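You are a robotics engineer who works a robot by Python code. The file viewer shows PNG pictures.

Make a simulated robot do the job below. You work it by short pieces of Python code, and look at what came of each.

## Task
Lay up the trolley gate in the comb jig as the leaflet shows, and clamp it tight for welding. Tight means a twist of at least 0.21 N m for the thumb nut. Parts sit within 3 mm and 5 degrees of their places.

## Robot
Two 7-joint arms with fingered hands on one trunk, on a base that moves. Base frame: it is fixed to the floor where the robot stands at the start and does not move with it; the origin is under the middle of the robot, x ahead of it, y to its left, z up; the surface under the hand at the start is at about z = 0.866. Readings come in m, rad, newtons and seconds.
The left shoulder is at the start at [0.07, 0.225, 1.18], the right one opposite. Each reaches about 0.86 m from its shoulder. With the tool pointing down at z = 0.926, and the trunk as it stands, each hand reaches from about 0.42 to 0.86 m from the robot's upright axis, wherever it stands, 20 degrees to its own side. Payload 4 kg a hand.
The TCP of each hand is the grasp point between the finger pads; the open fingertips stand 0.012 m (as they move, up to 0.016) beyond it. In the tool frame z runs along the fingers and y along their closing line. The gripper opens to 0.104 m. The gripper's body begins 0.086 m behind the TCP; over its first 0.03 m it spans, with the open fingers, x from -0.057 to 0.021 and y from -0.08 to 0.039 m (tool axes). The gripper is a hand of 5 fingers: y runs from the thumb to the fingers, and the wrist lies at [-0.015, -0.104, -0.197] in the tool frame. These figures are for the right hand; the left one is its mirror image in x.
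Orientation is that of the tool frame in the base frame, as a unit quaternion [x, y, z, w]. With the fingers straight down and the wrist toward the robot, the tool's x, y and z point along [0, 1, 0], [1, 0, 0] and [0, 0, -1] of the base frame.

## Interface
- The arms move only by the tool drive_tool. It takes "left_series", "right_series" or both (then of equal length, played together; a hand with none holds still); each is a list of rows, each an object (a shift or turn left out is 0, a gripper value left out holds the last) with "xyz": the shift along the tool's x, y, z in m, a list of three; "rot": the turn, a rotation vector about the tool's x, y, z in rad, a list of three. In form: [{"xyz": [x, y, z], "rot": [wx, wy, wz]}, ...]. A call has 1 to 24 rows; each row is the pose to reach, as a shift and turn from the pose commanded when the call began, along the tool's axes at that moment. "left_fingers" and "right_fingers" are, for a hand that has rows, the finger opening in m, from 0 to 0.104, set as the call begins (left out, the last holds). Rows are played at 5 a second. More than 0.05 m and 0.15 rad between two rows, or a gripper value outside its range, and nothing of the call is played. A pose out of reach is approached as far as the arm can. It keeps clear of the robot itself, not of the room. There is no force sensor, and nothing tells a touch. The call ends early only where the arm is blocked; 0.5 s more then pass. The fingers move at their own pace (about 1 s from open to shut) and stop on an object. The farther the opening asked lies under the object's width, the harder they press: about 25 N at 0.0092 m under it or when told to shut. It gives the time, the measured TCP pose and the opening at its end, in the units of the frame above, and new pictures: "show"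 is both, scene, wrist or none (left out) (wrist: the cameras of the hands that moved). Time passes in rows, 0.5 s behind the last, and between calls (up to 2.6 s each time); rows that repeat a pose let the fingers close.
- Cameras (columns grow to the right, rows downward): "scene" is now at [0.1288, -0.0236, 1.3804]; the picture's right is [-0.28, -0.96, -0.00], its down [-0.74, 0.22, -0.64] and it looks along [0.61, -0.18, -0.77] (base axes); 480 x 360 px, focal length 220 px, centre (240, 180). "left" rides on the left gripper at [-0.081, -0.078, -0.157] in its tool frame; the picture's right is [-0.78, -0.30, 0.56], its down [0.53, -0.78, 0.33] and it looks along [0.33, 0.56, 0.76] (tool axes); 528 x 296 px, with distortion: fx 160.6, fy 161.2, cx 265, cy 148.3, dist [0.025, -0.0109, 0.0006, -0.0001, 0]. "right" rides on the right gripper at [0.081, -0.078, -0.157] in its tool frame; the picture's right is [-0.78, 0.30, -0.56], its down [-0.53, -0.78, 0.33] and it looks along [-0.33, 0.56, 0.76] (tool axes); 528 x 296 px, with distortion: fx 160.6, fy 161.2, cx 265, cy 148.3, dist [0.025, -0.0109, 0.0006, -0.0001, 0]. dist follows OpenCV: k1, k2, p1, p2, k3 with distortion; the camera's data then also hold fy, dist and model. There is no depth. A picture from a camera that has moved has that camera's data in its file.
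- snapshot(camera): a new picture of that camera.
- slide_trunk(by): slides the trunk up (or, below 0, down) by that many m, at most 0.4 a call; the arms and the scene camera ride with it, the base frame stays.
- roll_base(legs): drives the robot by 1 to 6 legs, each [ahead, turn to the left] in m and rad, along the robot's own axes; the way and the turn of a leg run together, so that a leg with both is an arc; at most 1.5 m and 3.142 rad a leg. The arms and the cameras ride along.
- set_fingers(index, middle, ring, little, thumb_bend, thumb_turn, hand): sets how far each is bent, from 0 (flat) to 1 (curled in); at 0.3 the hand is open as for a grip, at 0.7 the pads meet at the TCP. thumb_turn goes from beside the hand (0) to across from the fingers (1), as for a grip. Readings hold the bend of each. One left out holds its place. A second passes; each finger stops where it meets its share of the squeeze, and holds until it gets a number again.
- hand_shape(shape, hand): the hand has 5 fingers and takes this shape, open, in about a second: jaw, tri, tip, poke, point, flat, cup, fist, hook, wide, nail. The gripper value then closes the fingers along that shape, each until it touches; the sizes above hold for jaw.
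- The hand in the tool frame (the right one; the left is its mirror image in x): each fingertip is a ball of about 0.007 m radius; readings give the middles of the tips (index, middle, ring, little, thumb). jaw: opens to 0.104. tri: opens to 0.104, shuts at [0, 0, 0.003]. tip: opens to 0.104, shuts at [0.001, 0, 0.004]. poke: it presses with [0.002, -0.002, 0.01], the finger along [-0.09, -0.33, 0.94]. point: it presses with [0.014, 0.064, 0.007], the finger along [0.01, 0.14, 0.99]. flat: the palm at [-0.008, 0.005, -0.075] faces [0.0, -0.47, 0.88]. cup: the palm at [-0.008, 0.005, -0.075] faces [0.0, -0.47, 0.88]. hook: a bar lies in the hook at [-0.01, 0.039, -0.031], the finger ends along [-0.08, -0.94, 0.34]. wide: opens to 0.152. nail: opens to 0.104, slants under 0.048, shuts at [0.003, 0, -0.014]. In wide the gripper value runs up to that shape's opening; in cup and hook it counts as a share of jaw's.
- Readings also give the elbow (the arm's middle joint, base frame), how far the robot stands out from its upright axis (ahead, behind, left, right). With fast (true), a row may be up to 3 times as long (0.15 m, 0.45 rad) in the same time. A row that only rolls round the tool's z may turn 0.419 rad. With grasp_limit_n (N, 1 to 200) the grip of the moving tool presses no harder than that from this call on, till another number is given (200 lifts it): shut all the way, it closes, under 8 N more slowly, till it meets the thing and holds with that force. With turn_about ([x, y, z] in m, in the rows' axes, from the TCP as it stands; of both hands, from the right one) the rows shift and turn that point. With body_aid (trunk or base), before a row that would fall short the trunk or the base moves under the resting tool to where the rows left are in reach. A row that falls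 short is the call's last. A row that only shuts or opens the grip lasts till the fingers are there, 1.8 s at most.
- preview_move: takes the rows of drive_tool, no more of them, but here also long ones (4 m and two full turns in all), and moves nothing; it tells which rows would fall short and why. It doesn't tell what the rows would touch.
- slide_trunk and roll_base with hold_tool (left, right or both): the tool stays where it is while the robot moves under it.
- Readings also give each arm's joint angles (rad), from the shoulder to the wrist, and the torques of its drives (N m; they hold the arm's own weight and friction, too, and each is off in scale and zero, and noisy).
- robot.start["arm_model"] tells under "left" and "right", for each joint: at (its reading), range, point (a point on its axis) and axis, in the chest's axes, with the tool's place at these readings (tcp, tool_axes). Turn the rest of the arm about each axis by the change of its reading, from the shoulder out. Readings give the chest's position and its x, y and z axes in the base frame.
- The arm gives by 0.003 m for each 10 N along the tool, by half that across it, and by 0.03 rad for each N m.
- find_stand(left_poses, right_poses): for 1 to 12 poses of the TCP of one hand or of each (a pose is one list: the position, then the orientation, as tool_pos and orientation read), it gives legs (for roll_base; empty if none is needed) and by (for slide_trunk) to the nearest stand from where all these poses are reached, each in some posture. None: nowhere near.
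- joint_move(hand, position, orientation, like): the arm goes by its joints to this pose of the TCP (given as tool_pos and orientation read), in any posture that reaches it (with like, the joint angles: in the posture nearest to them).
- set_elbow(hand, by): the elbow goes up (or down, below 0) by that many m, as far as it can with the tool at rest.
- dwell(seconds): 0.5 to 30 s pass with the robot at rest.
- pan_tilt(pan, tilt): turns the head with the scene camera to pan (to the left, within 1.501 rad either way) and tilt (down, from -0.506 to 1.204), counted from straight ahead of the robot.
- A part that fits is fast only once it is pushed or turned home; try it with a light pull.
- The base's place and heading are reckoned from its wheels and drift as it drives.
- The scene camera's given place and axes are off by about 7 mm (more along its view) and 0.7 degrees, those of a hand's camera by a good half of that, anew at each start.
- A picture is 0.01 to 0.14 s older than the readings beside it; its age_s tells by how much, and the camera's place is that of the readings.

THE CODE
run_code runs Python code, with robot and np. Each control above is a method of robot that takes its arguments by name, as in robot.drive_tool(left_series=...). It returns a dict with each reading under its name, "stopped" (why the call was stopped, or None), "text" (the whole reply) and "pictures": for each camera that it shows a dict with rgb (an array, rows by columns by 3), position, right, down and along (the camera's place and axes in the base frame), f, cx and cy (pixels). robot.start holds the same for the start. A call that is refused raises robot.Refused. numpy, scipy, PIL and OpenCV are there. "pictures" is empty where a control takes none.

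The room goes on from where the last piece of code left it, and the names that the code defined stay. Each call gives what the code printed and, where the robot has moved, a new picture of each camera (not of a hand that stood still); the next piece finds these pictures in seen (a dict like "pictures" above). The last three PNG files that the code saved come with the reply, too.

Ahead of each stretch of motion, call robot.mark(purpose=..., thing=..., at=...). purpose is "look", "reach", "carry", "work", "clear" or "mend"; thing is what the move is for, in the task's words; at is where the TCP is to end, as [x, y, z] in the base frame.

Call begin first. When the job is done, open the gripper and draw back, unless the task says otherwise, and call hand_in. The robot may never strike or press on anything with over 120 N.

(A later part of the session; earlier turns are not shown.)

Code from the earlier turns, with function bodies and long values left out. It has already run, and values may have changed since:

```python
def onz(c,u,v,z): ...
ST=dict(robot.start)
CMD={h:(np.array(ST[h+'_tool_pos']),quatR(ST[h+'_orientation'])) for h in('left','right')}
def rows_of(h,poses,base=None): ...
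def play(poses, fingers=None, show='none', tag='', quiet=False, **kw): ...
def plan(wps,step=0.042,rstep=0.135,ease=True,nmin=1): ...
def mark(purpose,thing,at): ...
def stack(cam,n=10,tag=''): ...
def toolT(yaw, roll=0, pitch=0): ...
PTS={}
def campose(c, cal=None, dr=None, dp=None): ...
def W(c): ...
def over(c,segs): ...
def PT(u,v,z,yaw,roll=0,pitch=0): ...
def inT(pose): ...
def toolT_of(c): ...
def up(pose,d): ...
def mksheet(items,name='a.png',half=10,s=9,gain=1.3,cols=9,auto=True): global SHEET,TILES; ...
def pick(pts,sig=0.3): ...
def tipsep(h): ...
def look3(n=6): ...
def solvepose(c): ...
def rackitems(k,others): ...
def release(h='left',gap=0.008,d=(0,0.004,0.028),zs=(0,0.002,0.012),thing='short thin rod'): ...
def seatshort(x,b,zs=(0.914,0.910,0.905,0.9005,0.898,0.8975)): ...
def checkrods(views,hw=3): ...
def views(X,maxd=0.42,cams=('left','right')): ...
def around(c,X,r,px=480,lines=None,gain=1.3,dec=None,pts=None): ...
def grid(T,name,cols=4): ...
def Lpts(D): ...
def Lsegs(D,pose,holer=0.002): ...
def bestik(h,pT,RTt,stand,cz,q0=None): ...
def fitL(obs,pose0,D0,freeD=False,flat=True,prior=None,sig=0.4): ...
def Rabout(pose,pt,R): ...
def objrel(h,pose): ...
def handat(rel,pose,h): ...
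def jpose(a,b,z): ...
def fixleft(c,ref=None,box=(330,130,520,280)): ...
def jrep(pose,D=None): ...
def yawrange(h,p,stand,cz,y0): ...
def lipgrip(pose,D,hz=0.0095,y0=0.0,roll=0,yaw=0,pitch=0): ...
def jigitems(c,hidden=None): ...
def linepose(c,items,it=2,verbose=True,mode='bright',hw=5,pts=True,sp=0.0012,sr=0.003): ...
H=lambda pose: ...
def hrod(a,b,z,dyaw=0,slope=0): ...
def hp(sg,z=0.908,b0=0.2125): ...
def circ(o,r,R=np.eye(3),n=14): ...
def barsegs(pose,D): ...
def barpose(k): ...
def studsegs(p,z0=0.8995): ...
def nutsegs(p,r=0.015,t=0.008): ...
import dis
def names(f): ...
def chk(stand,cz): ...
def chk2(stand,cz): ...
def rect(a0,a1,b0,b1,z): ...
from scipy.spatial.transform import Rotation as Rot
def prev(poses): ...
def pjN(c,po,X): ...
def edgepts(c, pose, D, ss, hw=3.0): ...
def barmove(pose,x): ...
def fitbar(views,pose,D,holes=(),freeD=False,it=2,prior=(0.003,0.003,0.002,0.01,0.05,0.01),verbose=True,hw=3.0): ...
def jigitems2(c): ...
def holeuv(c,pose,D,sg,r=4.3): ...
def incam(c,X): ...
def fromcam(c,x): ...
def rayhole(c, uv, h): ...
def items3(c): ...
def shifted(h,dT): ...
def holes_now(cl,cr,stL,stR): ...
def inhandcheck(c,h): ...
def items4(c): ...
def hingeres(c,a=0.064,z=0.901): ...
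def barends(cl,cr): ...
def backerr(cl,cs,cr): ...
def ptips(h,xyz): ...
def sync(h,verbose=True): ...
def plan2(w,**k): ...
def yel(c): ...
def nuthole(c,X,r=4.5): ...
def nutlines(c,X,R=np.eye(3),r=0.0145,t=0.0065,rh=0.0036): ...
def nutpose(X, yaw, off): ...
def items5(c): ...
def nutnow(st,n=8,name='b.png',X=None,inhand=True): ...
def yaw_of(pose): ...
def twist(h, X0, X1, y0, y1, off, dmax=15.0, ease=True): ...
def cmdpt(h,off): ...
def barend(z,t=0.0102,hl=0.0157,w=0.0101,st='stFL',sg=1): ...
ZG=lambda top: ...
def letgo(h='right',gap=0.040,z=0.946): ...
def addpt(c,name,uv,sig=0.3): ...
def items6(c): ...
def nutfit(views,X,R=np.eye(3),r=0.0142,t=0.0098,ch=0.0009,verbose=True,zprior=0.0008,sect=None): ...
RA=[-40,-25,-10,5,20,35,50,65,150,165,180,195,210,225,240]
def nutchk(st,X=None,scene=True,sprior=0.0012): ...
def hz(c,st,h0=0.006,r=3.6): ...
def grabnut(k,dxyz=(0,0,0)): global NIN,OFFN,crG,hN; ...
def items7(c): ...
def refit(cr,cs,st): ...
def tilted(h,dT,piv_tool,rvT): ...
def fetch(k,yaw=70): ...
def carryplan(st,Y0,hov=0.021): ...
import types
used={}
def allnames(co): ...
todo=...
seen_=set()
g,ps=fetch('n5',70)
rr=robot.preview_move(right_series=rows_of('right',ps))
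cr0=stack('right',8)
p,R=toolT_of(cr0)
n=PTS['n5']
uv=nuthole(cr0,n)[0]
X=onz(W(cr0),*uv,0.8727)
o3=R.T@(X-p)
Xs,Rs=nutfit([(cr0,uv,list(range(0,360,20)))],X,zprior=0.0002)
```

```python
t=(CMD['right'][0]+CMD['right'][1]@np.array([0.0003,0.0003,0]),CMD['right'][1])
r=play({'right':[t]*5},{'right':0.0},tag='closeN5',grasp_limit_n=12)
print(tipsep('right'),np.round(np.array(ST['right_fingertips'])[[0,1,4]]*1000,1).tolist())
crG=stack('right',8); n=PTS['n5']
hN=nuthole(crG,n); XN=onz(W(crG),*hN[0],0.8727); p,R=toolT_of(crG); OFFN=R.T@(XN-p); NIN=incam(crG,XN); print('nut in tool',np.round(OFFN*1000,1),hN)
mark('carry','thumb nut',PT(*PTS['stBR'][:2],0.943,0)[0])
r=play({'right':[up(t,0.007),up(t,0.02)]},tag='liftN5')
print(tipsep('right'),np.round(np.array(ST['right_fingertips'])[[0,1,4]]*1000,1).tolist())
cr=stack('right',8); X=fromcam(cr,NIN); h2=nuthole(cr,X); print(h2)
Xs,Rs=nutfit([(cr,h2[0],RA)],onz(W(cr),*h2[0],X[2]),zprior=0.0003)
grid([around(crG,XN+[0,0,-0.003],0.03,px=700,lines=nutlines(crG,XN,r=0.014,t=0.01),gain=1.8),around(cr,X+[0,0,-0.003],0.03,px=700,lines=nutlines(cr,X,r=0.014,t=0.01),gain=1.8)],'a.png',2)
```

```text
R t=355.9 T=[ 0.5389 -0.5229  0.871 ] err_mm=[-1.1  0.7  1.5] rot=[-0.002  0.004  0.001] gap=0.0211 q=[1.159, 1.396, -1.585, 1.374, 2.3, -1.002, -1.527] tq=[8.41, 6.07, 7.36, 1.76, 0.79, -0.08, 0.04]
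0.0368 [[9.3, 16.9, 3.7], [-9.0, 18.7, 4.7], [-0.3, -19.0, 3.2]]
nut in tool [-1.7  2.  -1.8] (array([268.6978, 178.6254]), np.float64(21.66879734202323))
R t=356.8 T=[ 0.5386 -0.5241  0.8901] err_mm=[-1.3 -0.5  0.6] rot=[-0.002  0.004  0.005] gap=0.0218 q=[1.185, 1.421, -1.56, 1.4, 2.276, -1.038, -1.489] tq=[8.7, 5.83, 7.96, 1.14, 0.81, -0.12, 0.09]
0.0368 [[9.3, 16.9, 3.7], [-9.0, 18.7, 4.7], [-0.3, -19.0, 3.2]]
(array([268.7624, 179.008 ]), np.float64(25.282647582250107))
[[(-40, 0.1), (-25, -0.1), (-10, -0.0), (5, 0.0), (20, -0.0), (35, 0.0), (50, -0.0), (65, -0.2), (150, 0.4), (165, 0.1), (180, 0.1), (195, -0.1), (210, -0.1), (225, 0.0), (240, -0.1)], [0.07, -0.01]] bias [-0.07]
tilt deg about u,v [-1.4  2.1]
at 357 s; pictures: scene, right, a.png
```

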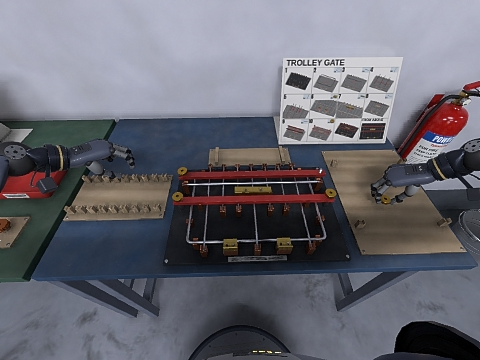

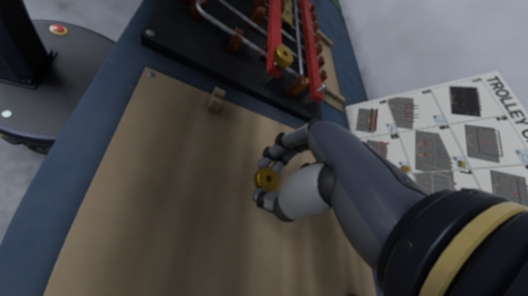

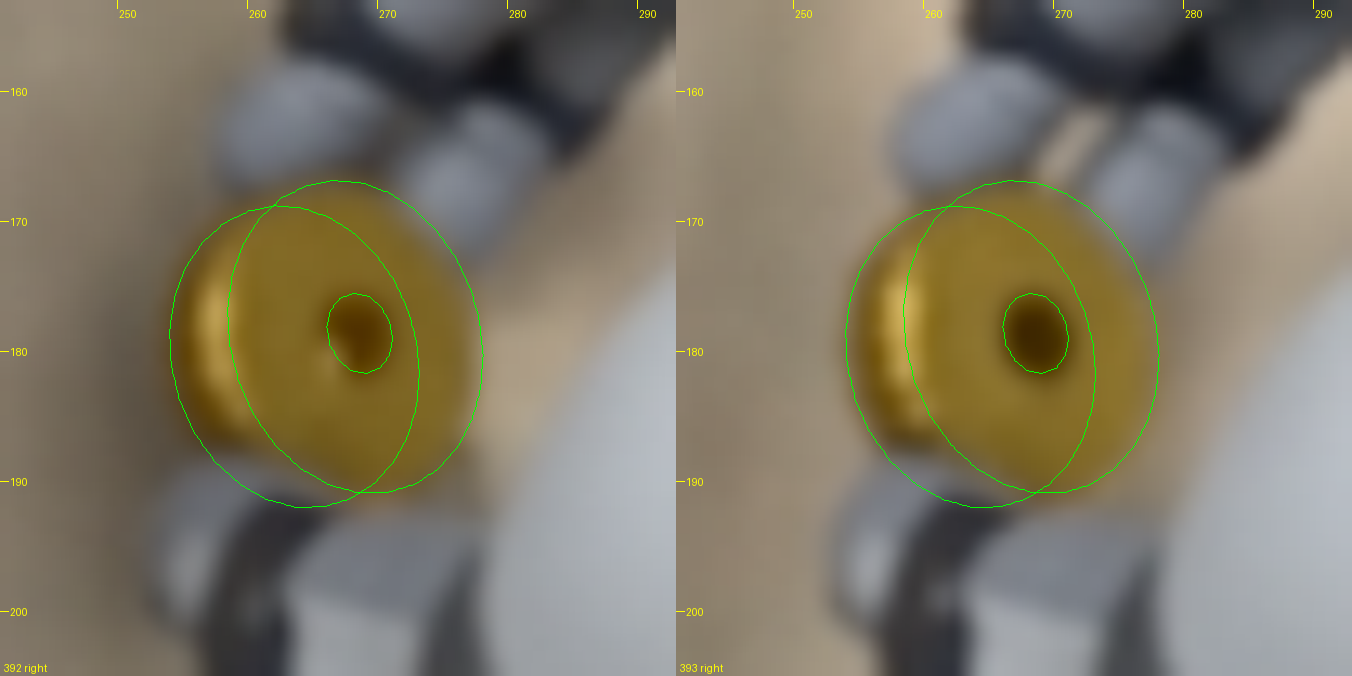

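```python
s=PTS['stBR']; Y0=82; p,_=inT(CMD['right']); d=s[:2]-p[:2]; L=np.linalg.norm(d); d/=L
w=[PT(*(p[:2]+0.02*d),0.92,71),PT(*(p[:2]+0.085*d),0.953,75),PT(*(s[:2]-0.04*d),0.954,80),nutpose([*(s[:2]-0.008*d),0.950],Y0,OFFN),nutpose([s[0],s[1],s[2]+0.021],Y0,OFFN)]
ps=list(plan({'right':w},step=0.028,rstep=0.1)['right']); ps+=[ps[-1]]
for b in ps: print(np.round(inT(b)[0],4),round(yaw_of(b),1))
rr=robot.preview_move(right_series=rows_of('right',ps)); assert 'every row is in reach' in rr['text']
r=play({'right':ps},tag='hoverBR')
cl,cs,cr=look3(8)
mksheet([(cr,'sBR nFR t4 trBL'),(cs,'sFL sFR rkFR nFL nFR trFL')],name='a.png')
Xn,Rn=refit(cr,cs,'stBR')
```

```text
[ 0.5441 -0.5162  0.9024] 70.4
[ 0.5527 -0.5008  0.9231] 71.4
[ 0.5649 -0.479   0.9358] 72.9
[ 0.577  -0.4573  0.9484] 74.4
[ 0.5901 -0.4339  0.9532] 76.2
[ 0.6038 -0.4095  0.9536] 78.1
[ 0.6174 -0.3851  0.954 ] 80.0
[ 0.6301 -0.3608  0.9487] 81.8
[ 0.6353 -0.3514  0.9425] 82.0
[ 0.6353 -0.3514  0.9425] 82.0
R t=359.0 T=[ 0.6383 -0.3533  0.9433] err_mm=[ 3.  -1.9  0.8] rot=[-0.002  0.006 -0.005] gap=0.0214 q=[1.374, 1.012, -1.538, 1.335, 2.105, -1.127, -1.208] tq=[14.2, 2.07, 8.73, 2.12, 0.76, 0.24, 0.08]
in hand [ 2.8 -1.7 22.5] on ray [ 2.7 -1.8 22.5] scene ray [ 2.5 -1.8 22.5]
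fit [ 2.4 -2.  23.3] bottom [ 2.2 -2.4  7.3] [-1.4  0.6  0. ]
at 359 s; pictures: scene, right, a.png, b.png
```

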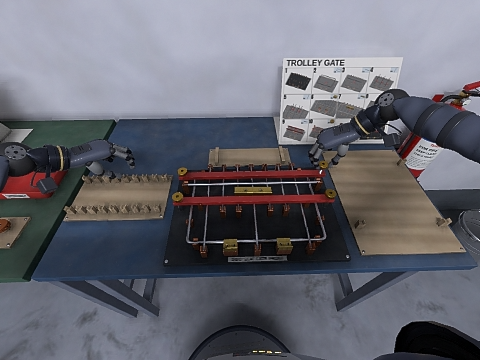

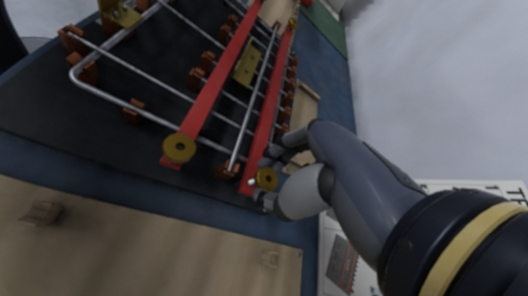

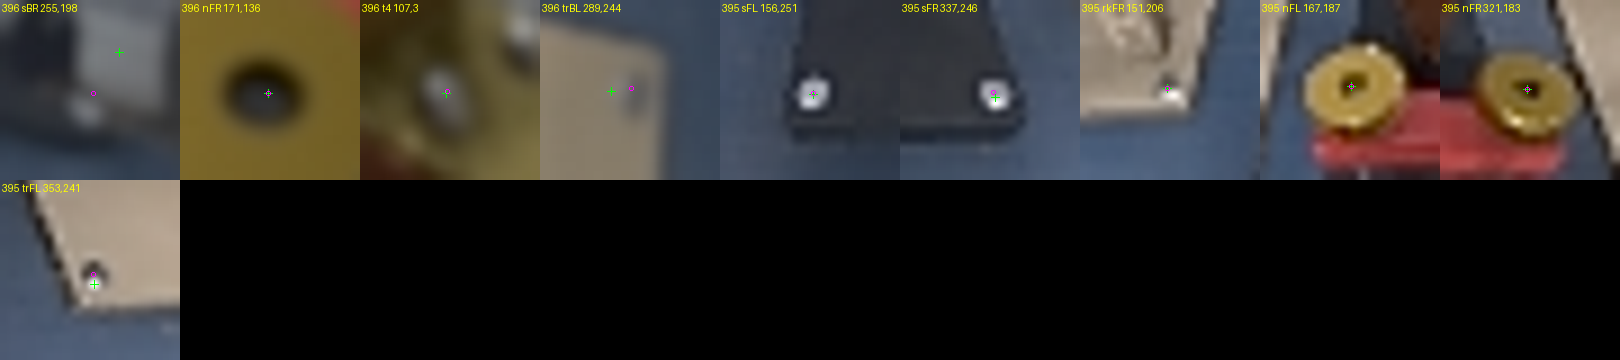

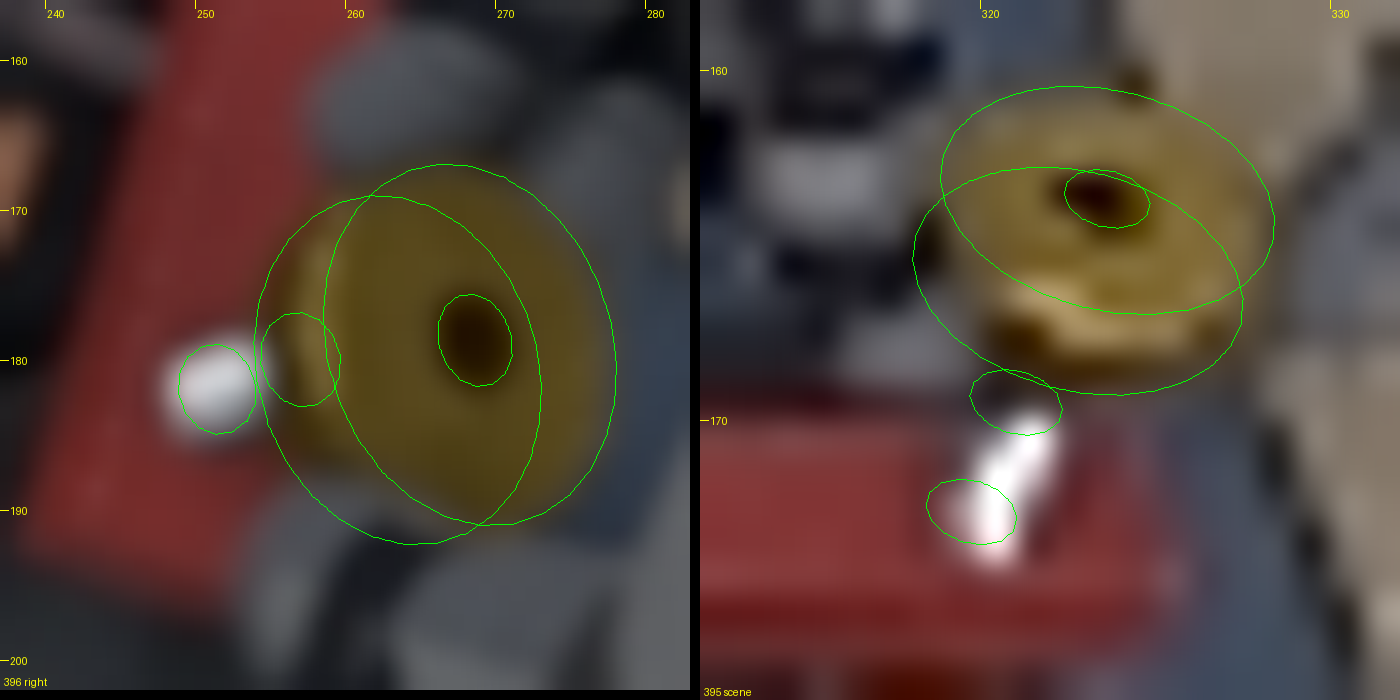

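```python
t=shifted('right',[-0.0022,0.0014,-0.004])
r=play({'right':[t,t]},tag='hoverBR2')
cl,cs,cr=look3(8)
mksheet([(cr,'sBR nFR t4 trBL'),(cs,'sFL sFR rkFR nFL nFR trFL')],name='a.png')
Xn,Rn=refit(cr,cs,'stBR')
```

```text
R t=359.5 T=[ 0.6352 -0.351   0.9398] err_mm=[ 2.2 -1.   1.3] rot=[-0.     0.004 -0.005] gap=0.0214 q=[1.363, 1.018, -1.538, 1.351, 2.1, -1.112, -1.204] tq=[14.11, 2.93, 7.83, 2.41, 0.67, 0.19, 0.19]
in hand [-0.2  0.5 18.4] on ray [-0.3  0.3 18.4] scene ray [ 0.4  0.  18.4]
fit [-1.  -0.2 19.8] bottom [-1.2 -0.5  3.8] [-1.   0.6  0. ]
at 360 s; pictures: scene, right, a.png, b.png
```

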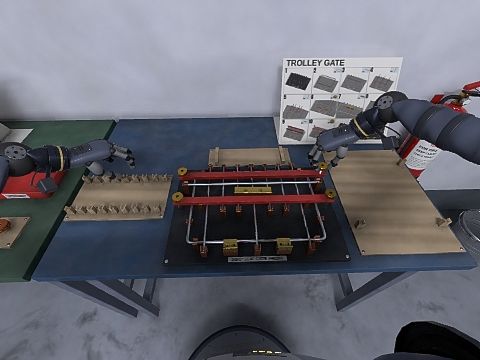

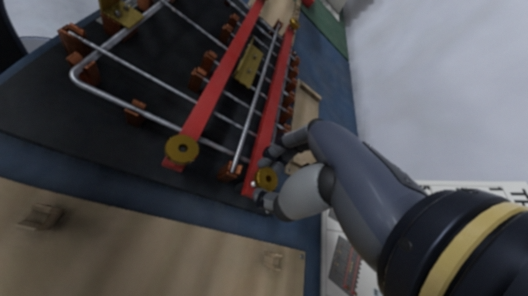

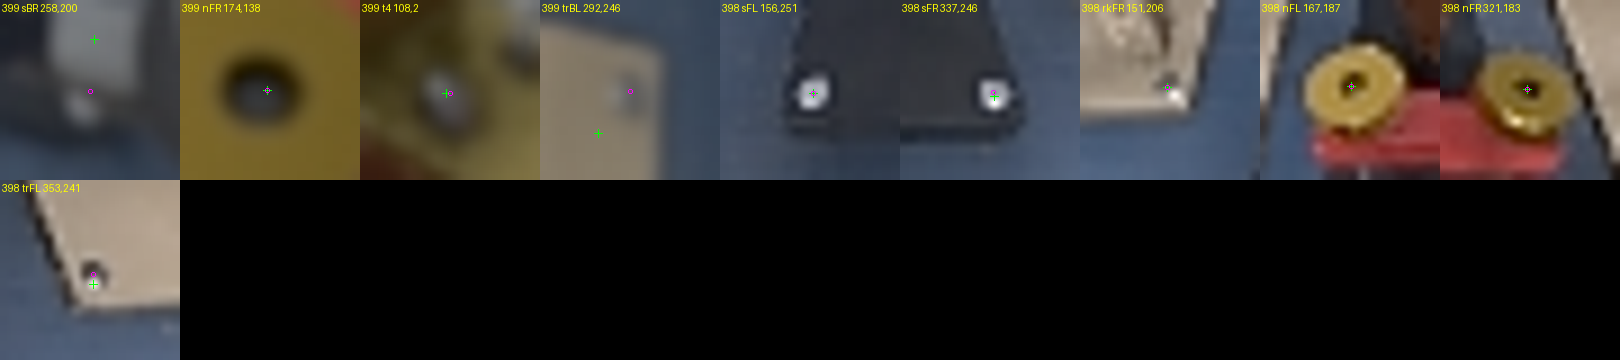

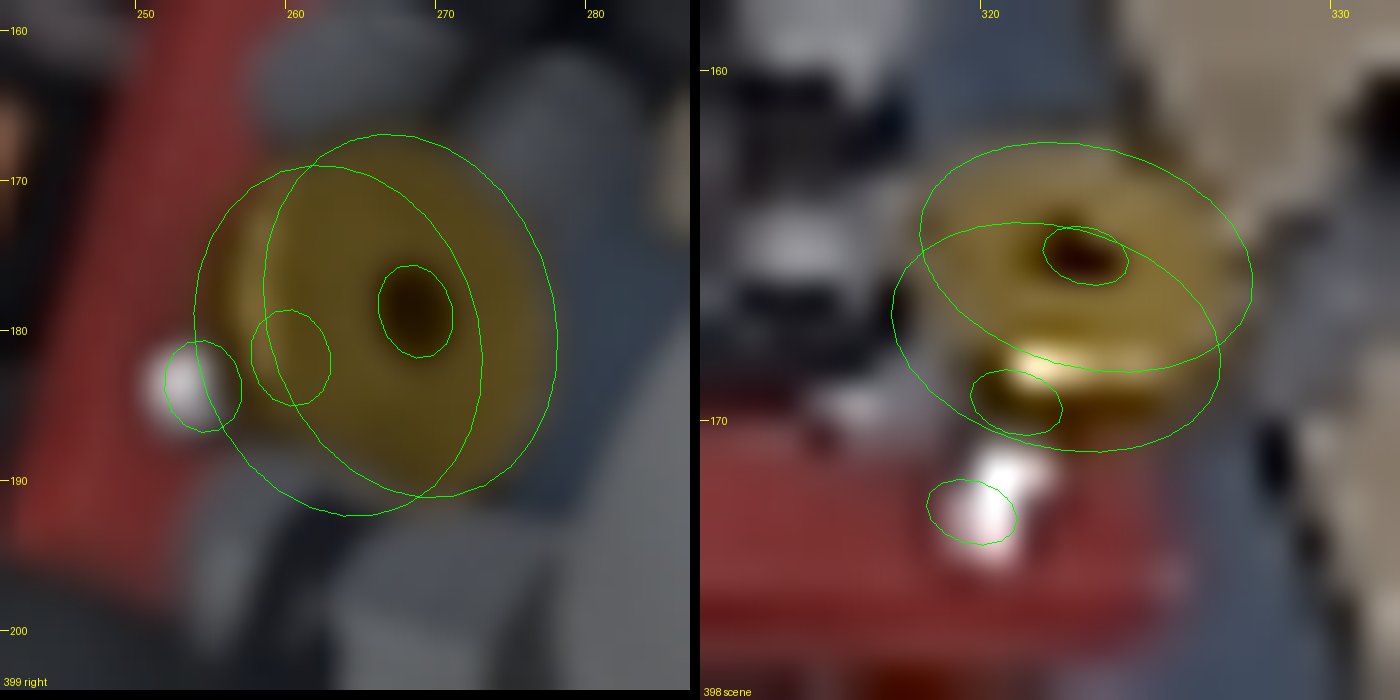

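```python
pick([(261,93),(441,92),(629,94),(813,93),(994,95),(1168,88),(1353,85),(1528,89),(94,276)])
linepose(cr,items7(cr)); solvepose(cs)
Xn,Rn=refit(cr,cs,'stBR')
```

```text
399 dp [ 0.4  0.5 -0.3  0.  -0.3 -0.5] lines [(9, -0.38), (8, -0.06)] pts [[0.0, -0.1], [0.2, -0.2], [-0.0, -0.0]]
398 dp [ 0.  -0.  -0.  -0.3 -0.1  0.9] res [[0.0, 0.0], [0.0, -0.1], [0.0, -0.1], [-0.1, 0.1], [0.0, 0.2], [0.0, -0.1]]
in hand [ 0.2  1.  18.1] on ray [ 0.2  0.8 18.1] scene ray [ 1.   0.1 18.1]
fit [-0.8  0.1 20. ] bottom [-1.  -0.1  4. ] [-0.9  0.6  0. ]
at 360 s; pictures: b.png
```

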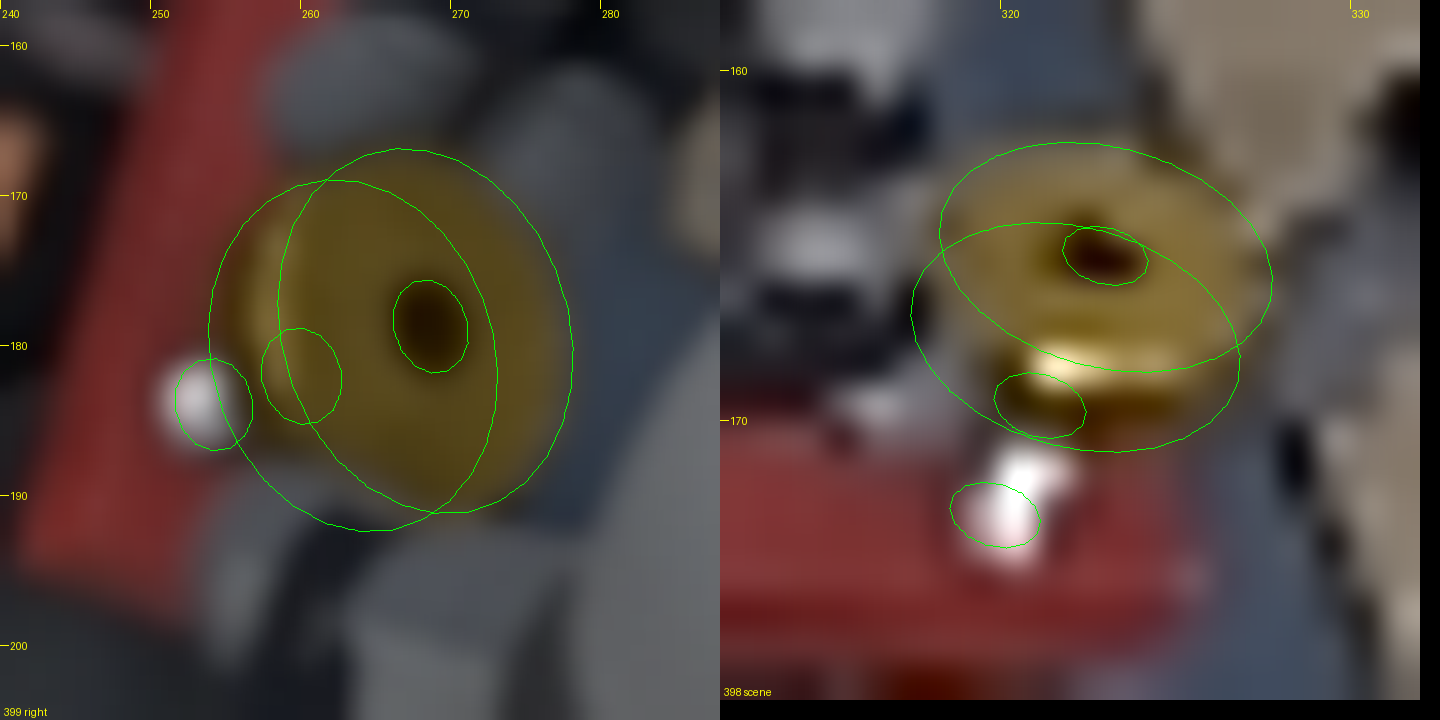

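```python
mark('work','thumb nut',PT(s[0],s[1],0.927,0)[0])
ps=[shifted('right',[0.0,-0.0003,z]) for z in (-0.0015,-0.0035,-0.0065,-0.0095)]
r=play({'right':ps},tag='onBR')
print({k:v for k,v in ST.items() if 'allow' in k})
cl,cs,cr,Xn,Rn=nutchk('stBR')
```

```text
R t=360.6 T=[ 0.6337 -0.3497  0.9341] err_mm=[0.7 0.6 5.1] rot=[ 0.002 -0.002 -0.005] gap=0.0219 q=[1.347, 1.019, -1.534, 1.358, 2.098, -1.096, -1.21] tq=[10.31, 2.26, 5.66, 2.02, 0.12, 0.19, -0.02]
{"right joints allow a turn about the tool's z of": [3.665, -1.92], "left joints allow a turn about the tool's z of": [2.269, -0.349]}
uv [268.22 178.04] [322.53 166.9 ]
in hand [-2.5  1.6 13.2] fit [-4.9  0.8 16.2] bottom [-3.  -0.7  0.4] tilt [-5.5 -7.1  0. ]
at 361 s; pictures: scene, right, b.png
```

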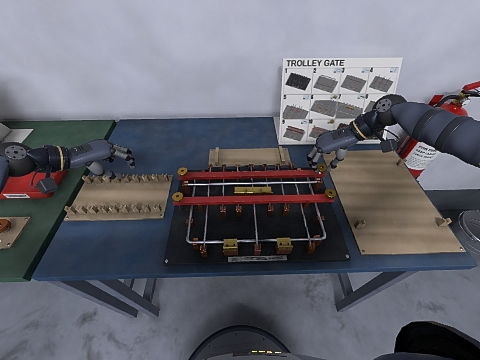

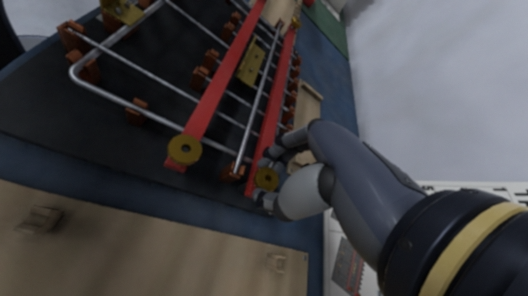

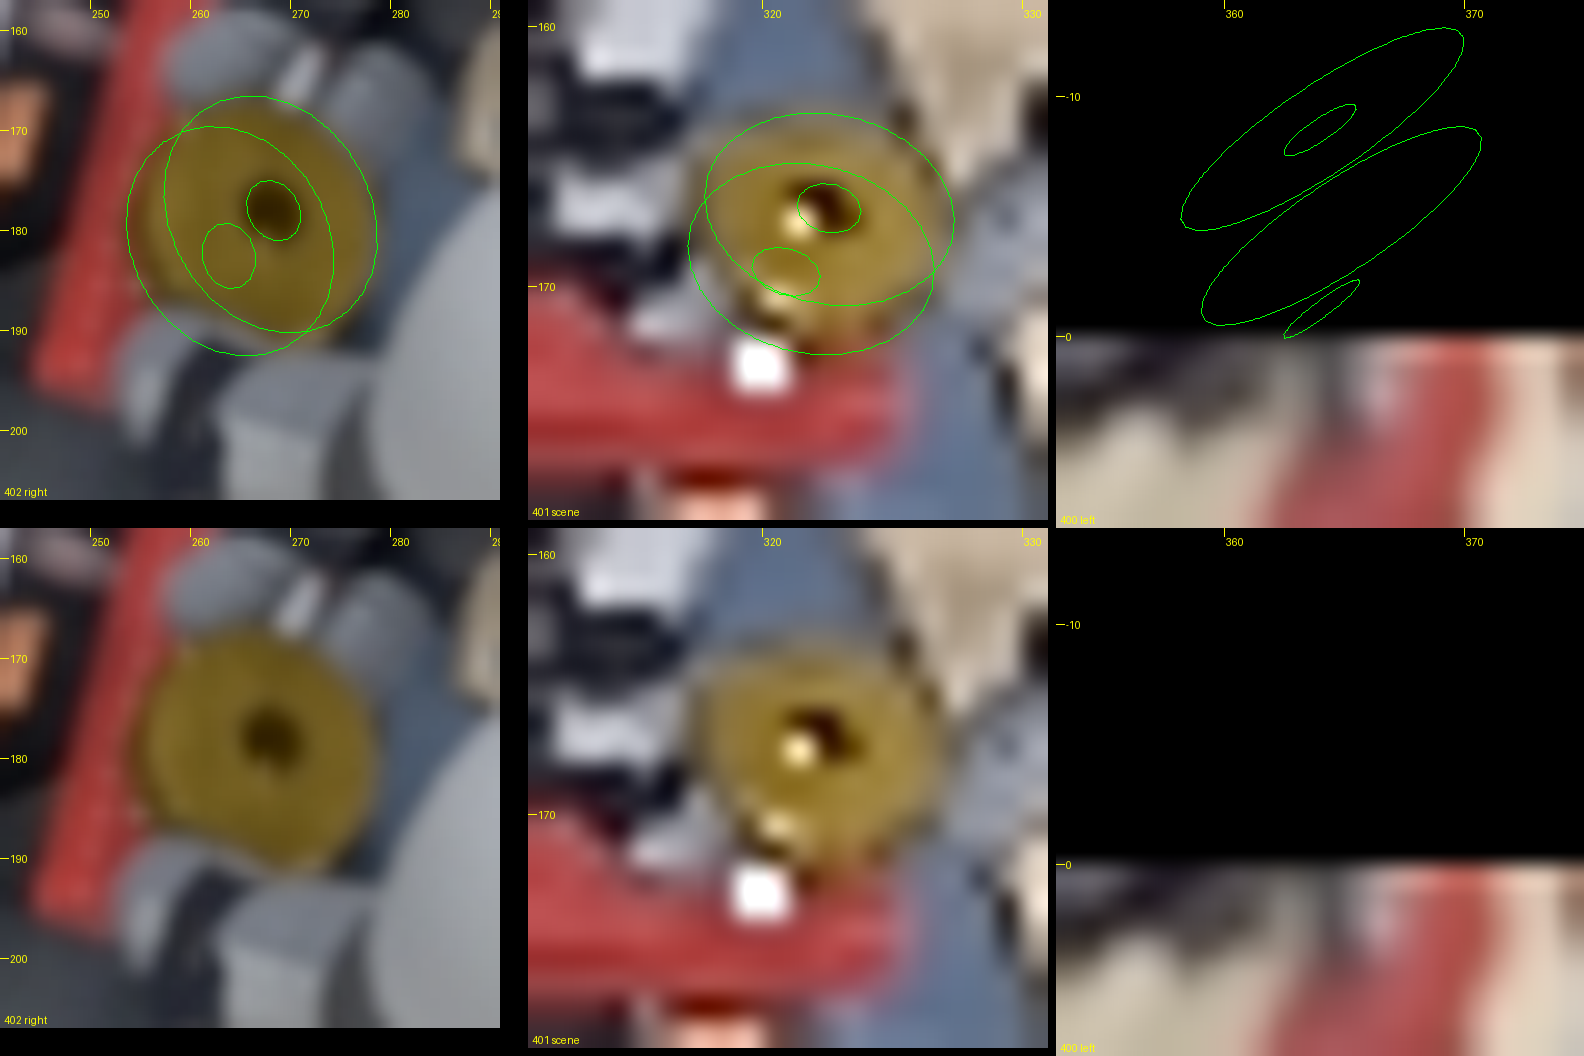

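```python
cr=stack('right',16); cs=stack('scene',16)
mksheet([(cr,'sBR nFR t4 trBL'),(cs,'sFL sFR rkFR nFL nFR trFL')],name='a.png')
print(np.round(np.array(ST['right_fingertips'])[[0,1,4]]*1000,1).tolist())
```

```text
[[9.3, 16.9, 3.7], [-8.9, 17.5, 3.2], [-0.3, -19.0, 3.2]]
at 361 s; pictures: a.png
```

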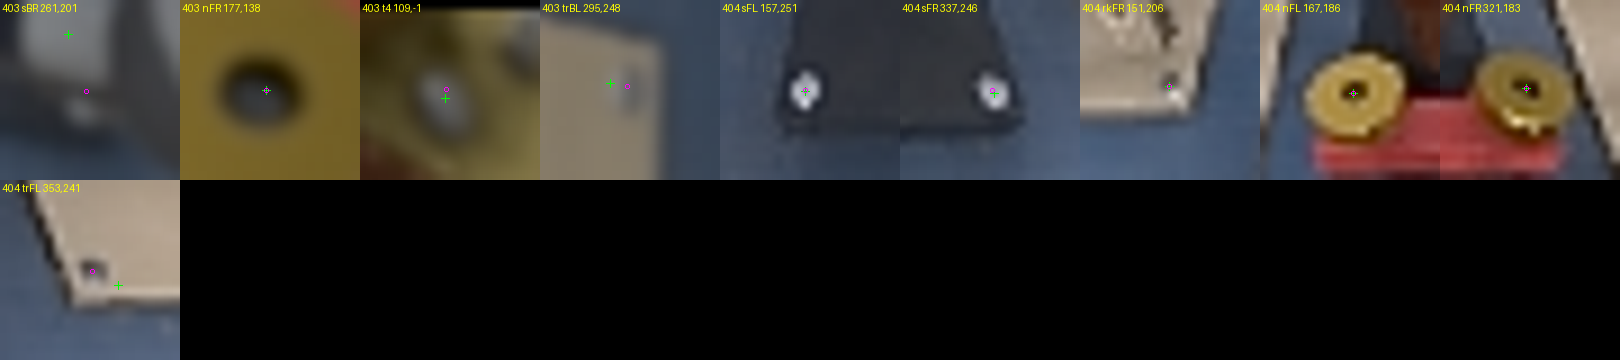

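```python
pick([(261,93),(438,94),(625,88),(805,91),(993,92),(1169,87),(1355,91),(1528,87),(93,271)])
linepose(cr,items7(cr)); solvepose(cs)
X=fromcam(cr,NIN); hr_=nuthole(cr,X)[0]; print('in hand',np.round((X-s)*1000,1))
for zz in (0.0135,0.015,0.0165):
    X0_=onz(W(cr),*hr_,s[2]+zz)
    Xa,Ra=nutfit([(cr,hr_,RA)],X0_,zprior=0.0001,verbose=False); Xa,Ra=nutfit([(cr,hr_,RA)],Xa,Ra,zprior=0.0001,verbose=False)
    print(zz,np.round((Xa-s)*1000,1),'bottom',np.round((Xa-0.016*Ra[:,2]-s)*1000,1),np.round(np.degrees(Rot.from_matrix(Ra).as_rotvec()),1),'scene',np.round(pjN(cs,campose(cs),Xa),2))
Xb,Rb=nutfit([(cr,hr_,RA),(cs,None,list(range(0,360,20)))],Xa,Ra,zprior=0.002); print(np.round((Xb-s)*1000,1),'bottom',np.round((Xb-0.016*Rb[:,2]-s)*1000,1),np.round(np.degrees(Rot.from_matrix(Rb).as_rotvec()),1))
grid([around(c,s+[0,0,0.008],0.028,px=700,lines=nutlines(c,Xb,Rb,r=0.014,t=0.01)+over(c,circ(s,0.004)+circ(np.r_[s[:2],0.9088],0.004)),gain=1.4) for c in (cr,cs)]+[around(c,s+[0,0,0.008],0.028,px=700,gain=1.6) for c in (cr,cs)],'b.png',2)
```

```text
403 dp [ 0.3  0.3  0.1  0.3 -0.1 -0.8] lines [(9, -0.35), (8, -0.13)] pts [[-0.0, -0.1], [0.3, -0.4], [0.0, -0.0]]
404 dp [ 0.1  0.  -0.3 -0.1  0.1  0.4] res [[0.1, -0.1], [0.0, -0.2], [0.0, -0.1], [-0.1, 0.2], [-0.1, 0.1], [0.0, 0.1]]
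in hand [-2.1  1.9 13.3]
0.0135 [-2.9  2.3 13.5] bottom [-0.   1.  -2.2] [ -4.4 -10.3  -0.3] scene [[321.78 167.11]]
0.015 [-3.8  1.6 15. ] bottom [-0.9  0.4 -0.7] [ -4.2 -10.4  -0.3] scene [[322.21 166.99]]
0.0165 [-4.8  1.  16.5] bottom [-1.8 -0.2  0.8] [ -4.1 -10.6  -0.3] scene [[322.64 166.86]]
[[(-40, 0.4), (-25, -0.1), (-10, -0.1), (5, 0.1), (20, 0.0), (35, -0.3), (50, -0.7), (65, 0.2), (150, -0.1), (165, 0.1), (180, 0.1), (195, 0.1), (210, 0.1), (225, 0.0), (240, 0.0)], [0.06, 0.08], [(0, 0.2), (20, 0.3), (40, -0.1), (60, -0.3), (80, -0.3), (100, -0.3), (120, 0.9), (140, 0.7), (160, 0.3), (180, 0.1), (200, -0.2), (220, -0.3), (240, -0.1), (260, -0.1), (280, 0.0), (300, 0.7), (320, -0.1), (340, -0.0)]] bias [-0.23 -0.44]
tilt deg about u,v [ 1.5 -0.8]
[-5.2  0.6 17.3] bottom [-2.1 -0.1  1.6] [ -2.6 -11.4  -0.5]
at 361 s; pictures: b.png
```

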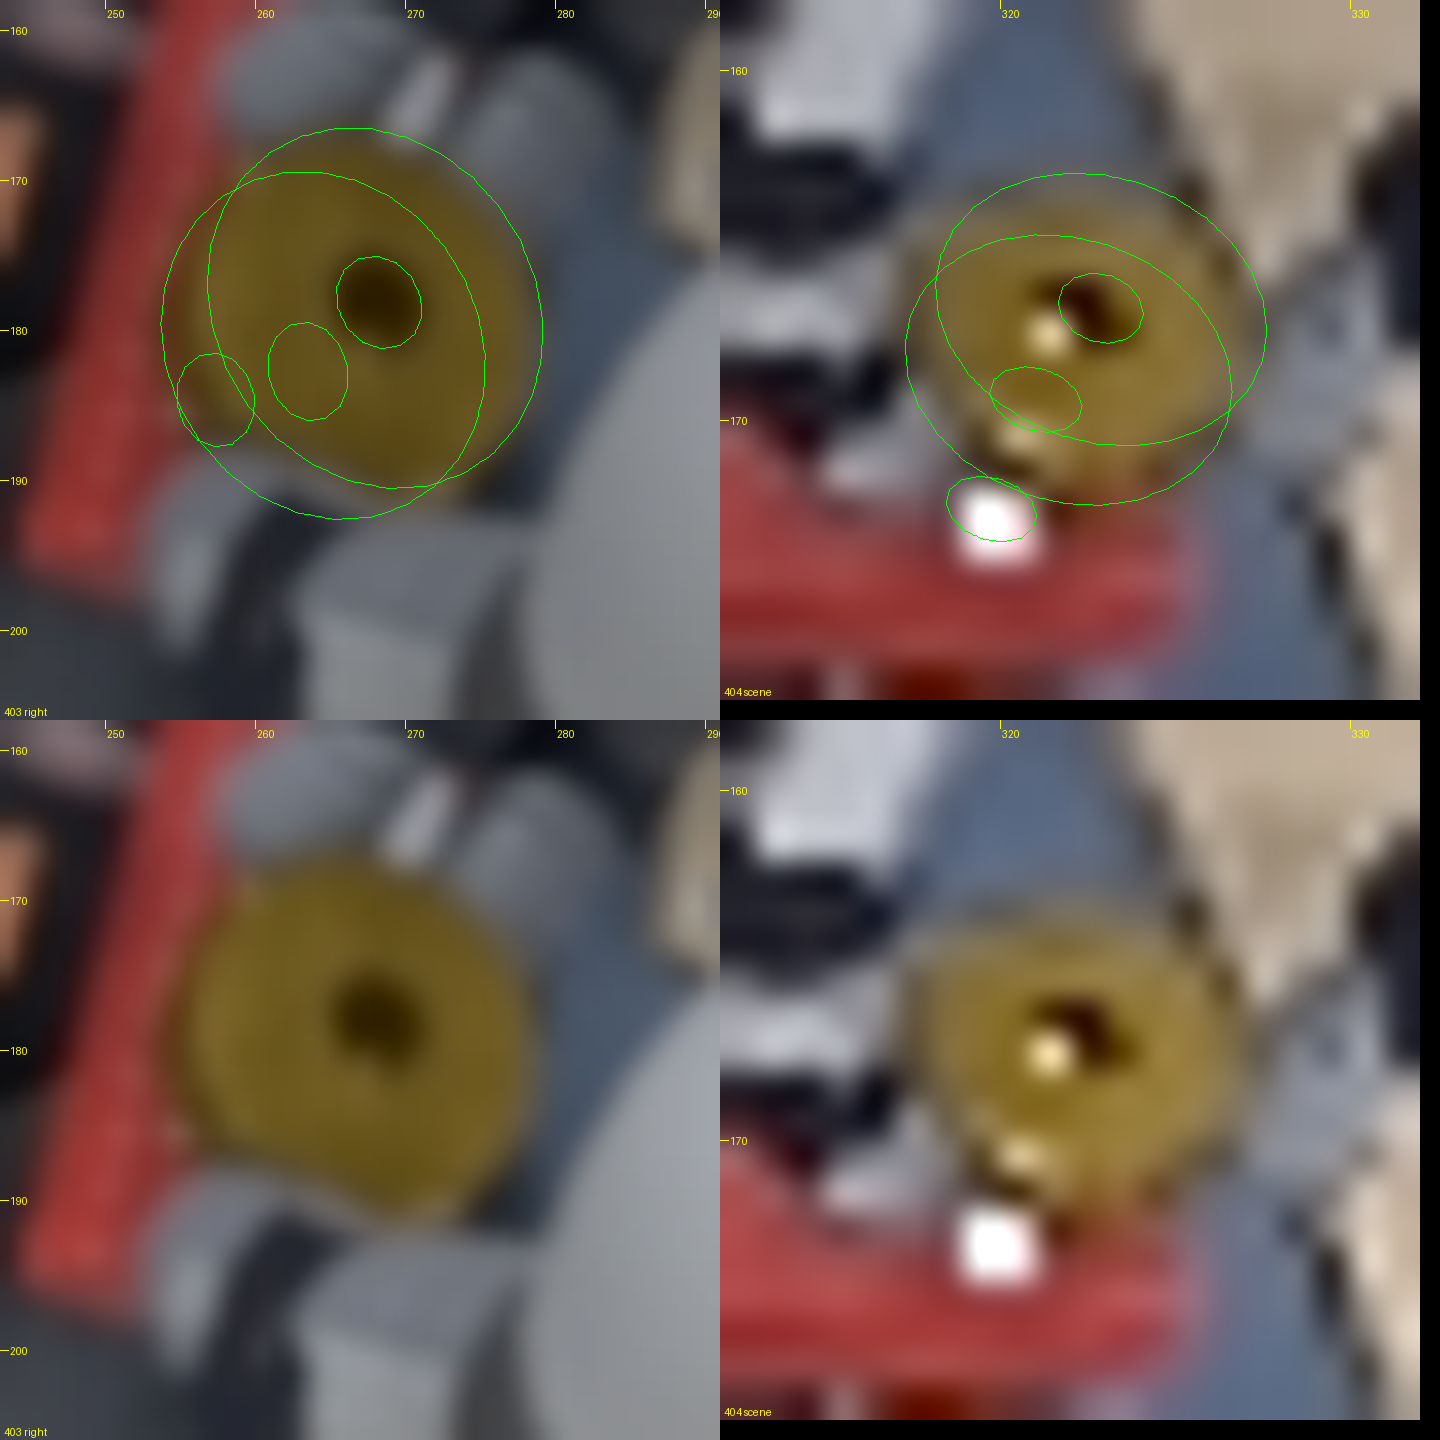

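```python
mark('mend','thumb nut',CMD['right'][0])
p,R=inT(CMD['right']); piv=R.T@np.array([0.0031,0.0007,-0.0122])
ps=[tilted('right',[0,0,0.002],piv,[1.2,2.8,0]),tilted('right',[0,0,0.0022],piv,[2.4,5.7,0]),tilted('right',[0,0,0.0022],piv,[3.5,8.5,0])]
prev({'right':ps})
r=play({'right':ps},tag='upright')
cr=stack('right',12); cs=stack('scene',12)
mksheet([(cr,'sBR nFR t4 trBL'),(cs,'sFL sFR rkFR nFL nFR trFL')],name='a.png')
print(np.round(np.array(ST['right_fingertips'])[[0,1,4]]*1000,1).tolist())
linepose(cr,items7(cr),pts=False)
X=fromcam(cr,NIN); hr_=nuthole(cr,X)[0]; print('in hand',np.round((X-s)*1000,1),hr_)
Xa,Ra=nutfit([(cr,hr_,RA)],onz(W(cr),*hr_,X[2]+0.0008),zprior=0.0001,verbose=False)
print(np.round((Xa-s)*1000,1),'bottom',np.round((Xa-0.016*Ra[:,2]-s)*1000,1),np.round(np.degrees(Rot.from_matrix(Ra).as_rotvec()),1),'scene',np.round(pjN(cs,campose(cs),Xa),2))
grid([around(c,s+[0,0,0.008],0.028,px=700,lines=nutlines(c,Xa,Ra,r=0.014,t=0.01)+over(c,circ(s,0.004)),gain=1.4) for c in (cr,cs)]+[around(c,s+[0,0,0.008],0.028,px=700,gain=1.6) for c in (cr,cs)],'b.png',2)
```

```text
every row is in reach
right fingertips at the last pose, as now bent (base frame): [[0.546, -0.459, 0.93], [0.563, -0.464, 0.928], [0.579, -0.498, 0.992], [0.59, -0.503, 0.995], [0.541, -0.496, 0.928]]
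R t=361.7 T=[ 0.6348 -0.3497  0.9353] err_mm=[-0.   1.4  3.9] rot=[ 0.001 -0.006 -0.003] gap=0.0222 q=[1.335, 0.934, -1.511, 1.168, 2.203, -1.265, -1.243] tq=[12.87, 1.84, 5.95, 1.75, 0.22, -0.06, 0.09]
[[9.3, 16.9, 3.7], [-8.9, 17.5, 3.2], [-0.3, -19.0, 3.2]]
405 dp [-0.  -0.5 -0.1 -0.2 -0.2  0.4] lines [(9, -0.1), (9, 0.08)] pts []
in hand [-0.1  1.2 14.1] [268.2144 178.375 ]
[-1.   0.9 14.9] bottom [-1.   1.2 -1.1] [ 0.8 -0.1  0. ] scene [[322.17 166.42]]
at 362 s; pictures: scene, right, a.png, b.png
```

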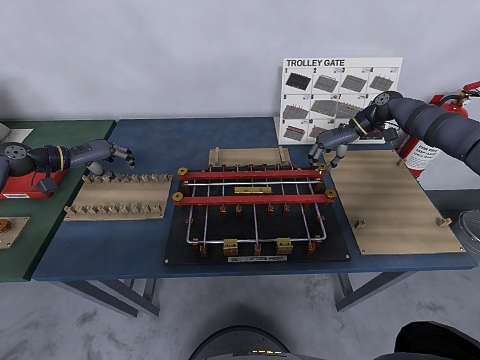

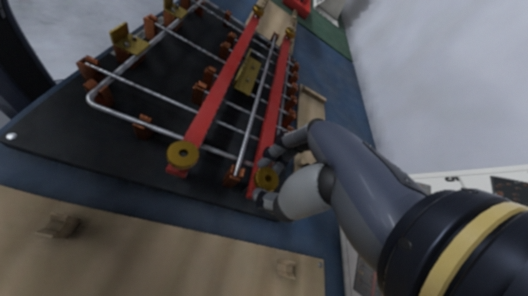

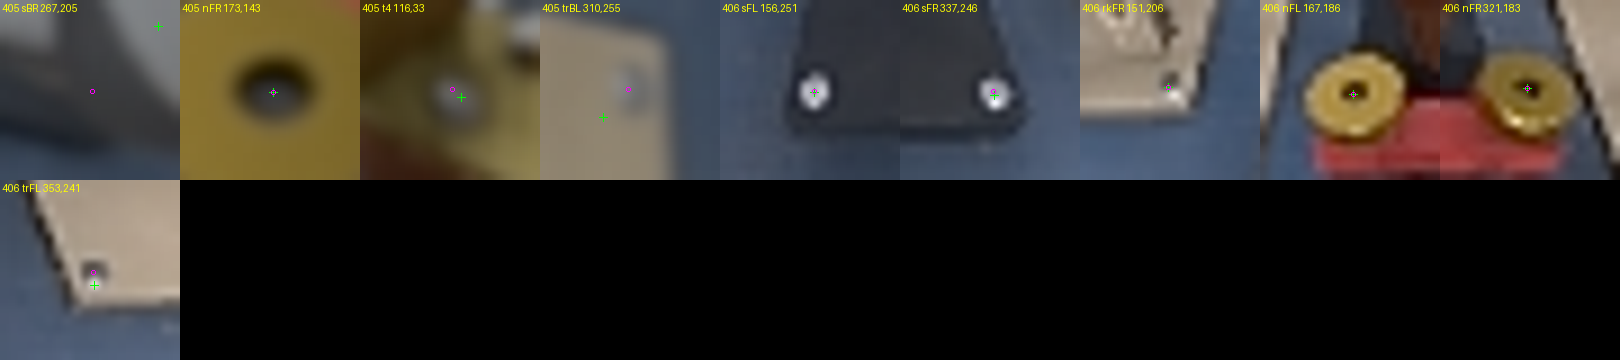

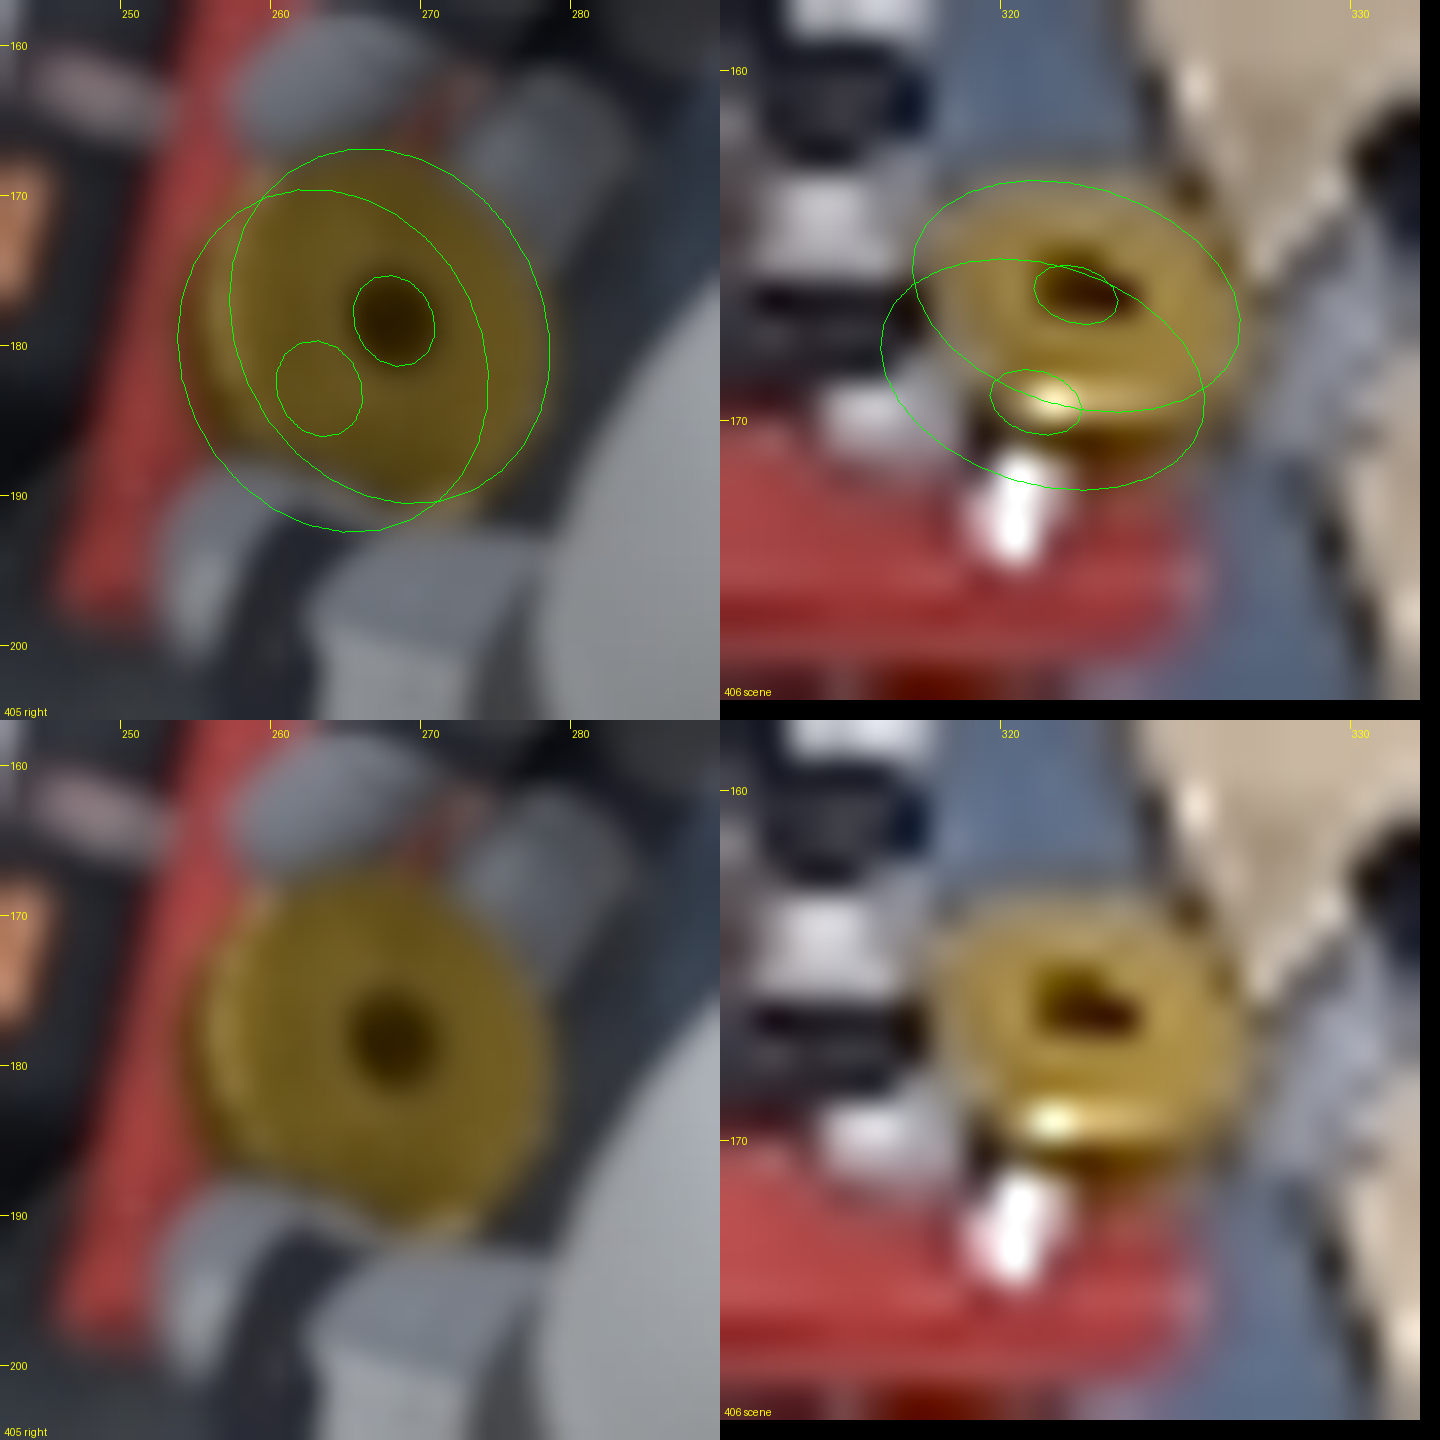

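```python
def nutlook(st,names='sBR nFR t4 trBL',dz=0.0008):
    global cr,cs
    s=PTS[st]; cr=stack('right',12); cs=stack('scene',12)
    linepose(cr,items7(cr),pts=False,verbose=False)
    X=fromcam(cr,NIN); hr_=nuthole(cr,X)[0]; print('in hand',np.round((X-s)*1000,1),hr_)
    Xa,Ra=nutfit([(cr,hr_,RA)],onz(W(cr),*hr_,X[2]+dz),zprior=0.0001,verbose=False)
    print(np.round((Xa-s)*1000,1),'bottom',np.round((Xa-0.015*Ra[:,2]-s)*1000,1),np.round(np.degrees(Rot.from_matrix(Ra).as_rotvec()),1),'scene',np.round(pjN(cs,campose(cs),Xa),2),np.round(nuthole(cs,Xa,r=2.4)[0],2),'nFR',np.round(nuthole(cr,PTS['nFR'],r=6)[0]-pjN(cr,campose(cr),PTS['nFR'])[0],2))
    grid([around(c,s+[0,0,0.006],0.028,px=520,lines=nutlines(c,Xa,Ra,r=0.014,t=0.01)+over(c,circ(s,0.004)),gain=1.4) for c in (cr,cs)]+[around(c,s+[0,0,0.006],0.028,px=520,gain=1.6) for c in (cr,cs)],'b.png',2)
    return Xa,Ra
ps=[shifted('right',[0.0005,-0.0005,0.0012]),shifted('right',[0.001,-0.001,0.0012]),shifted('right',[0.001,-0.001,0.0008])]
r=play({'right':ps},tag='slide')
Xa,Ra=nutlook('stBR')
```

```text
R t=362.4 T=[ 0.6352 -0.3506  0.9369] err_mm=[-0.7  1.4  4.7] rot=[ 0.001 -0.004 -0.003] gap=0.0222 q=[1.335, 0.929, -1.51, 1.157, 2.204, -1.271, -1.246] tq=[12.77, 2.73, 6.29, 1.13, 0.09, 0.23, -0.07]
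in hand [ 0.3  0.2 15. ] [268.4928 178.245 ]
[-0.3  0.1 15.8] bottom [-0.7  0.1  0.8] [-0.3  1.4  0. ] scene [[322.41 166.  ]] [322.48 165.88] nFR [-0.81 -0.14]
at 362 s; pictures: scene, b.png
```

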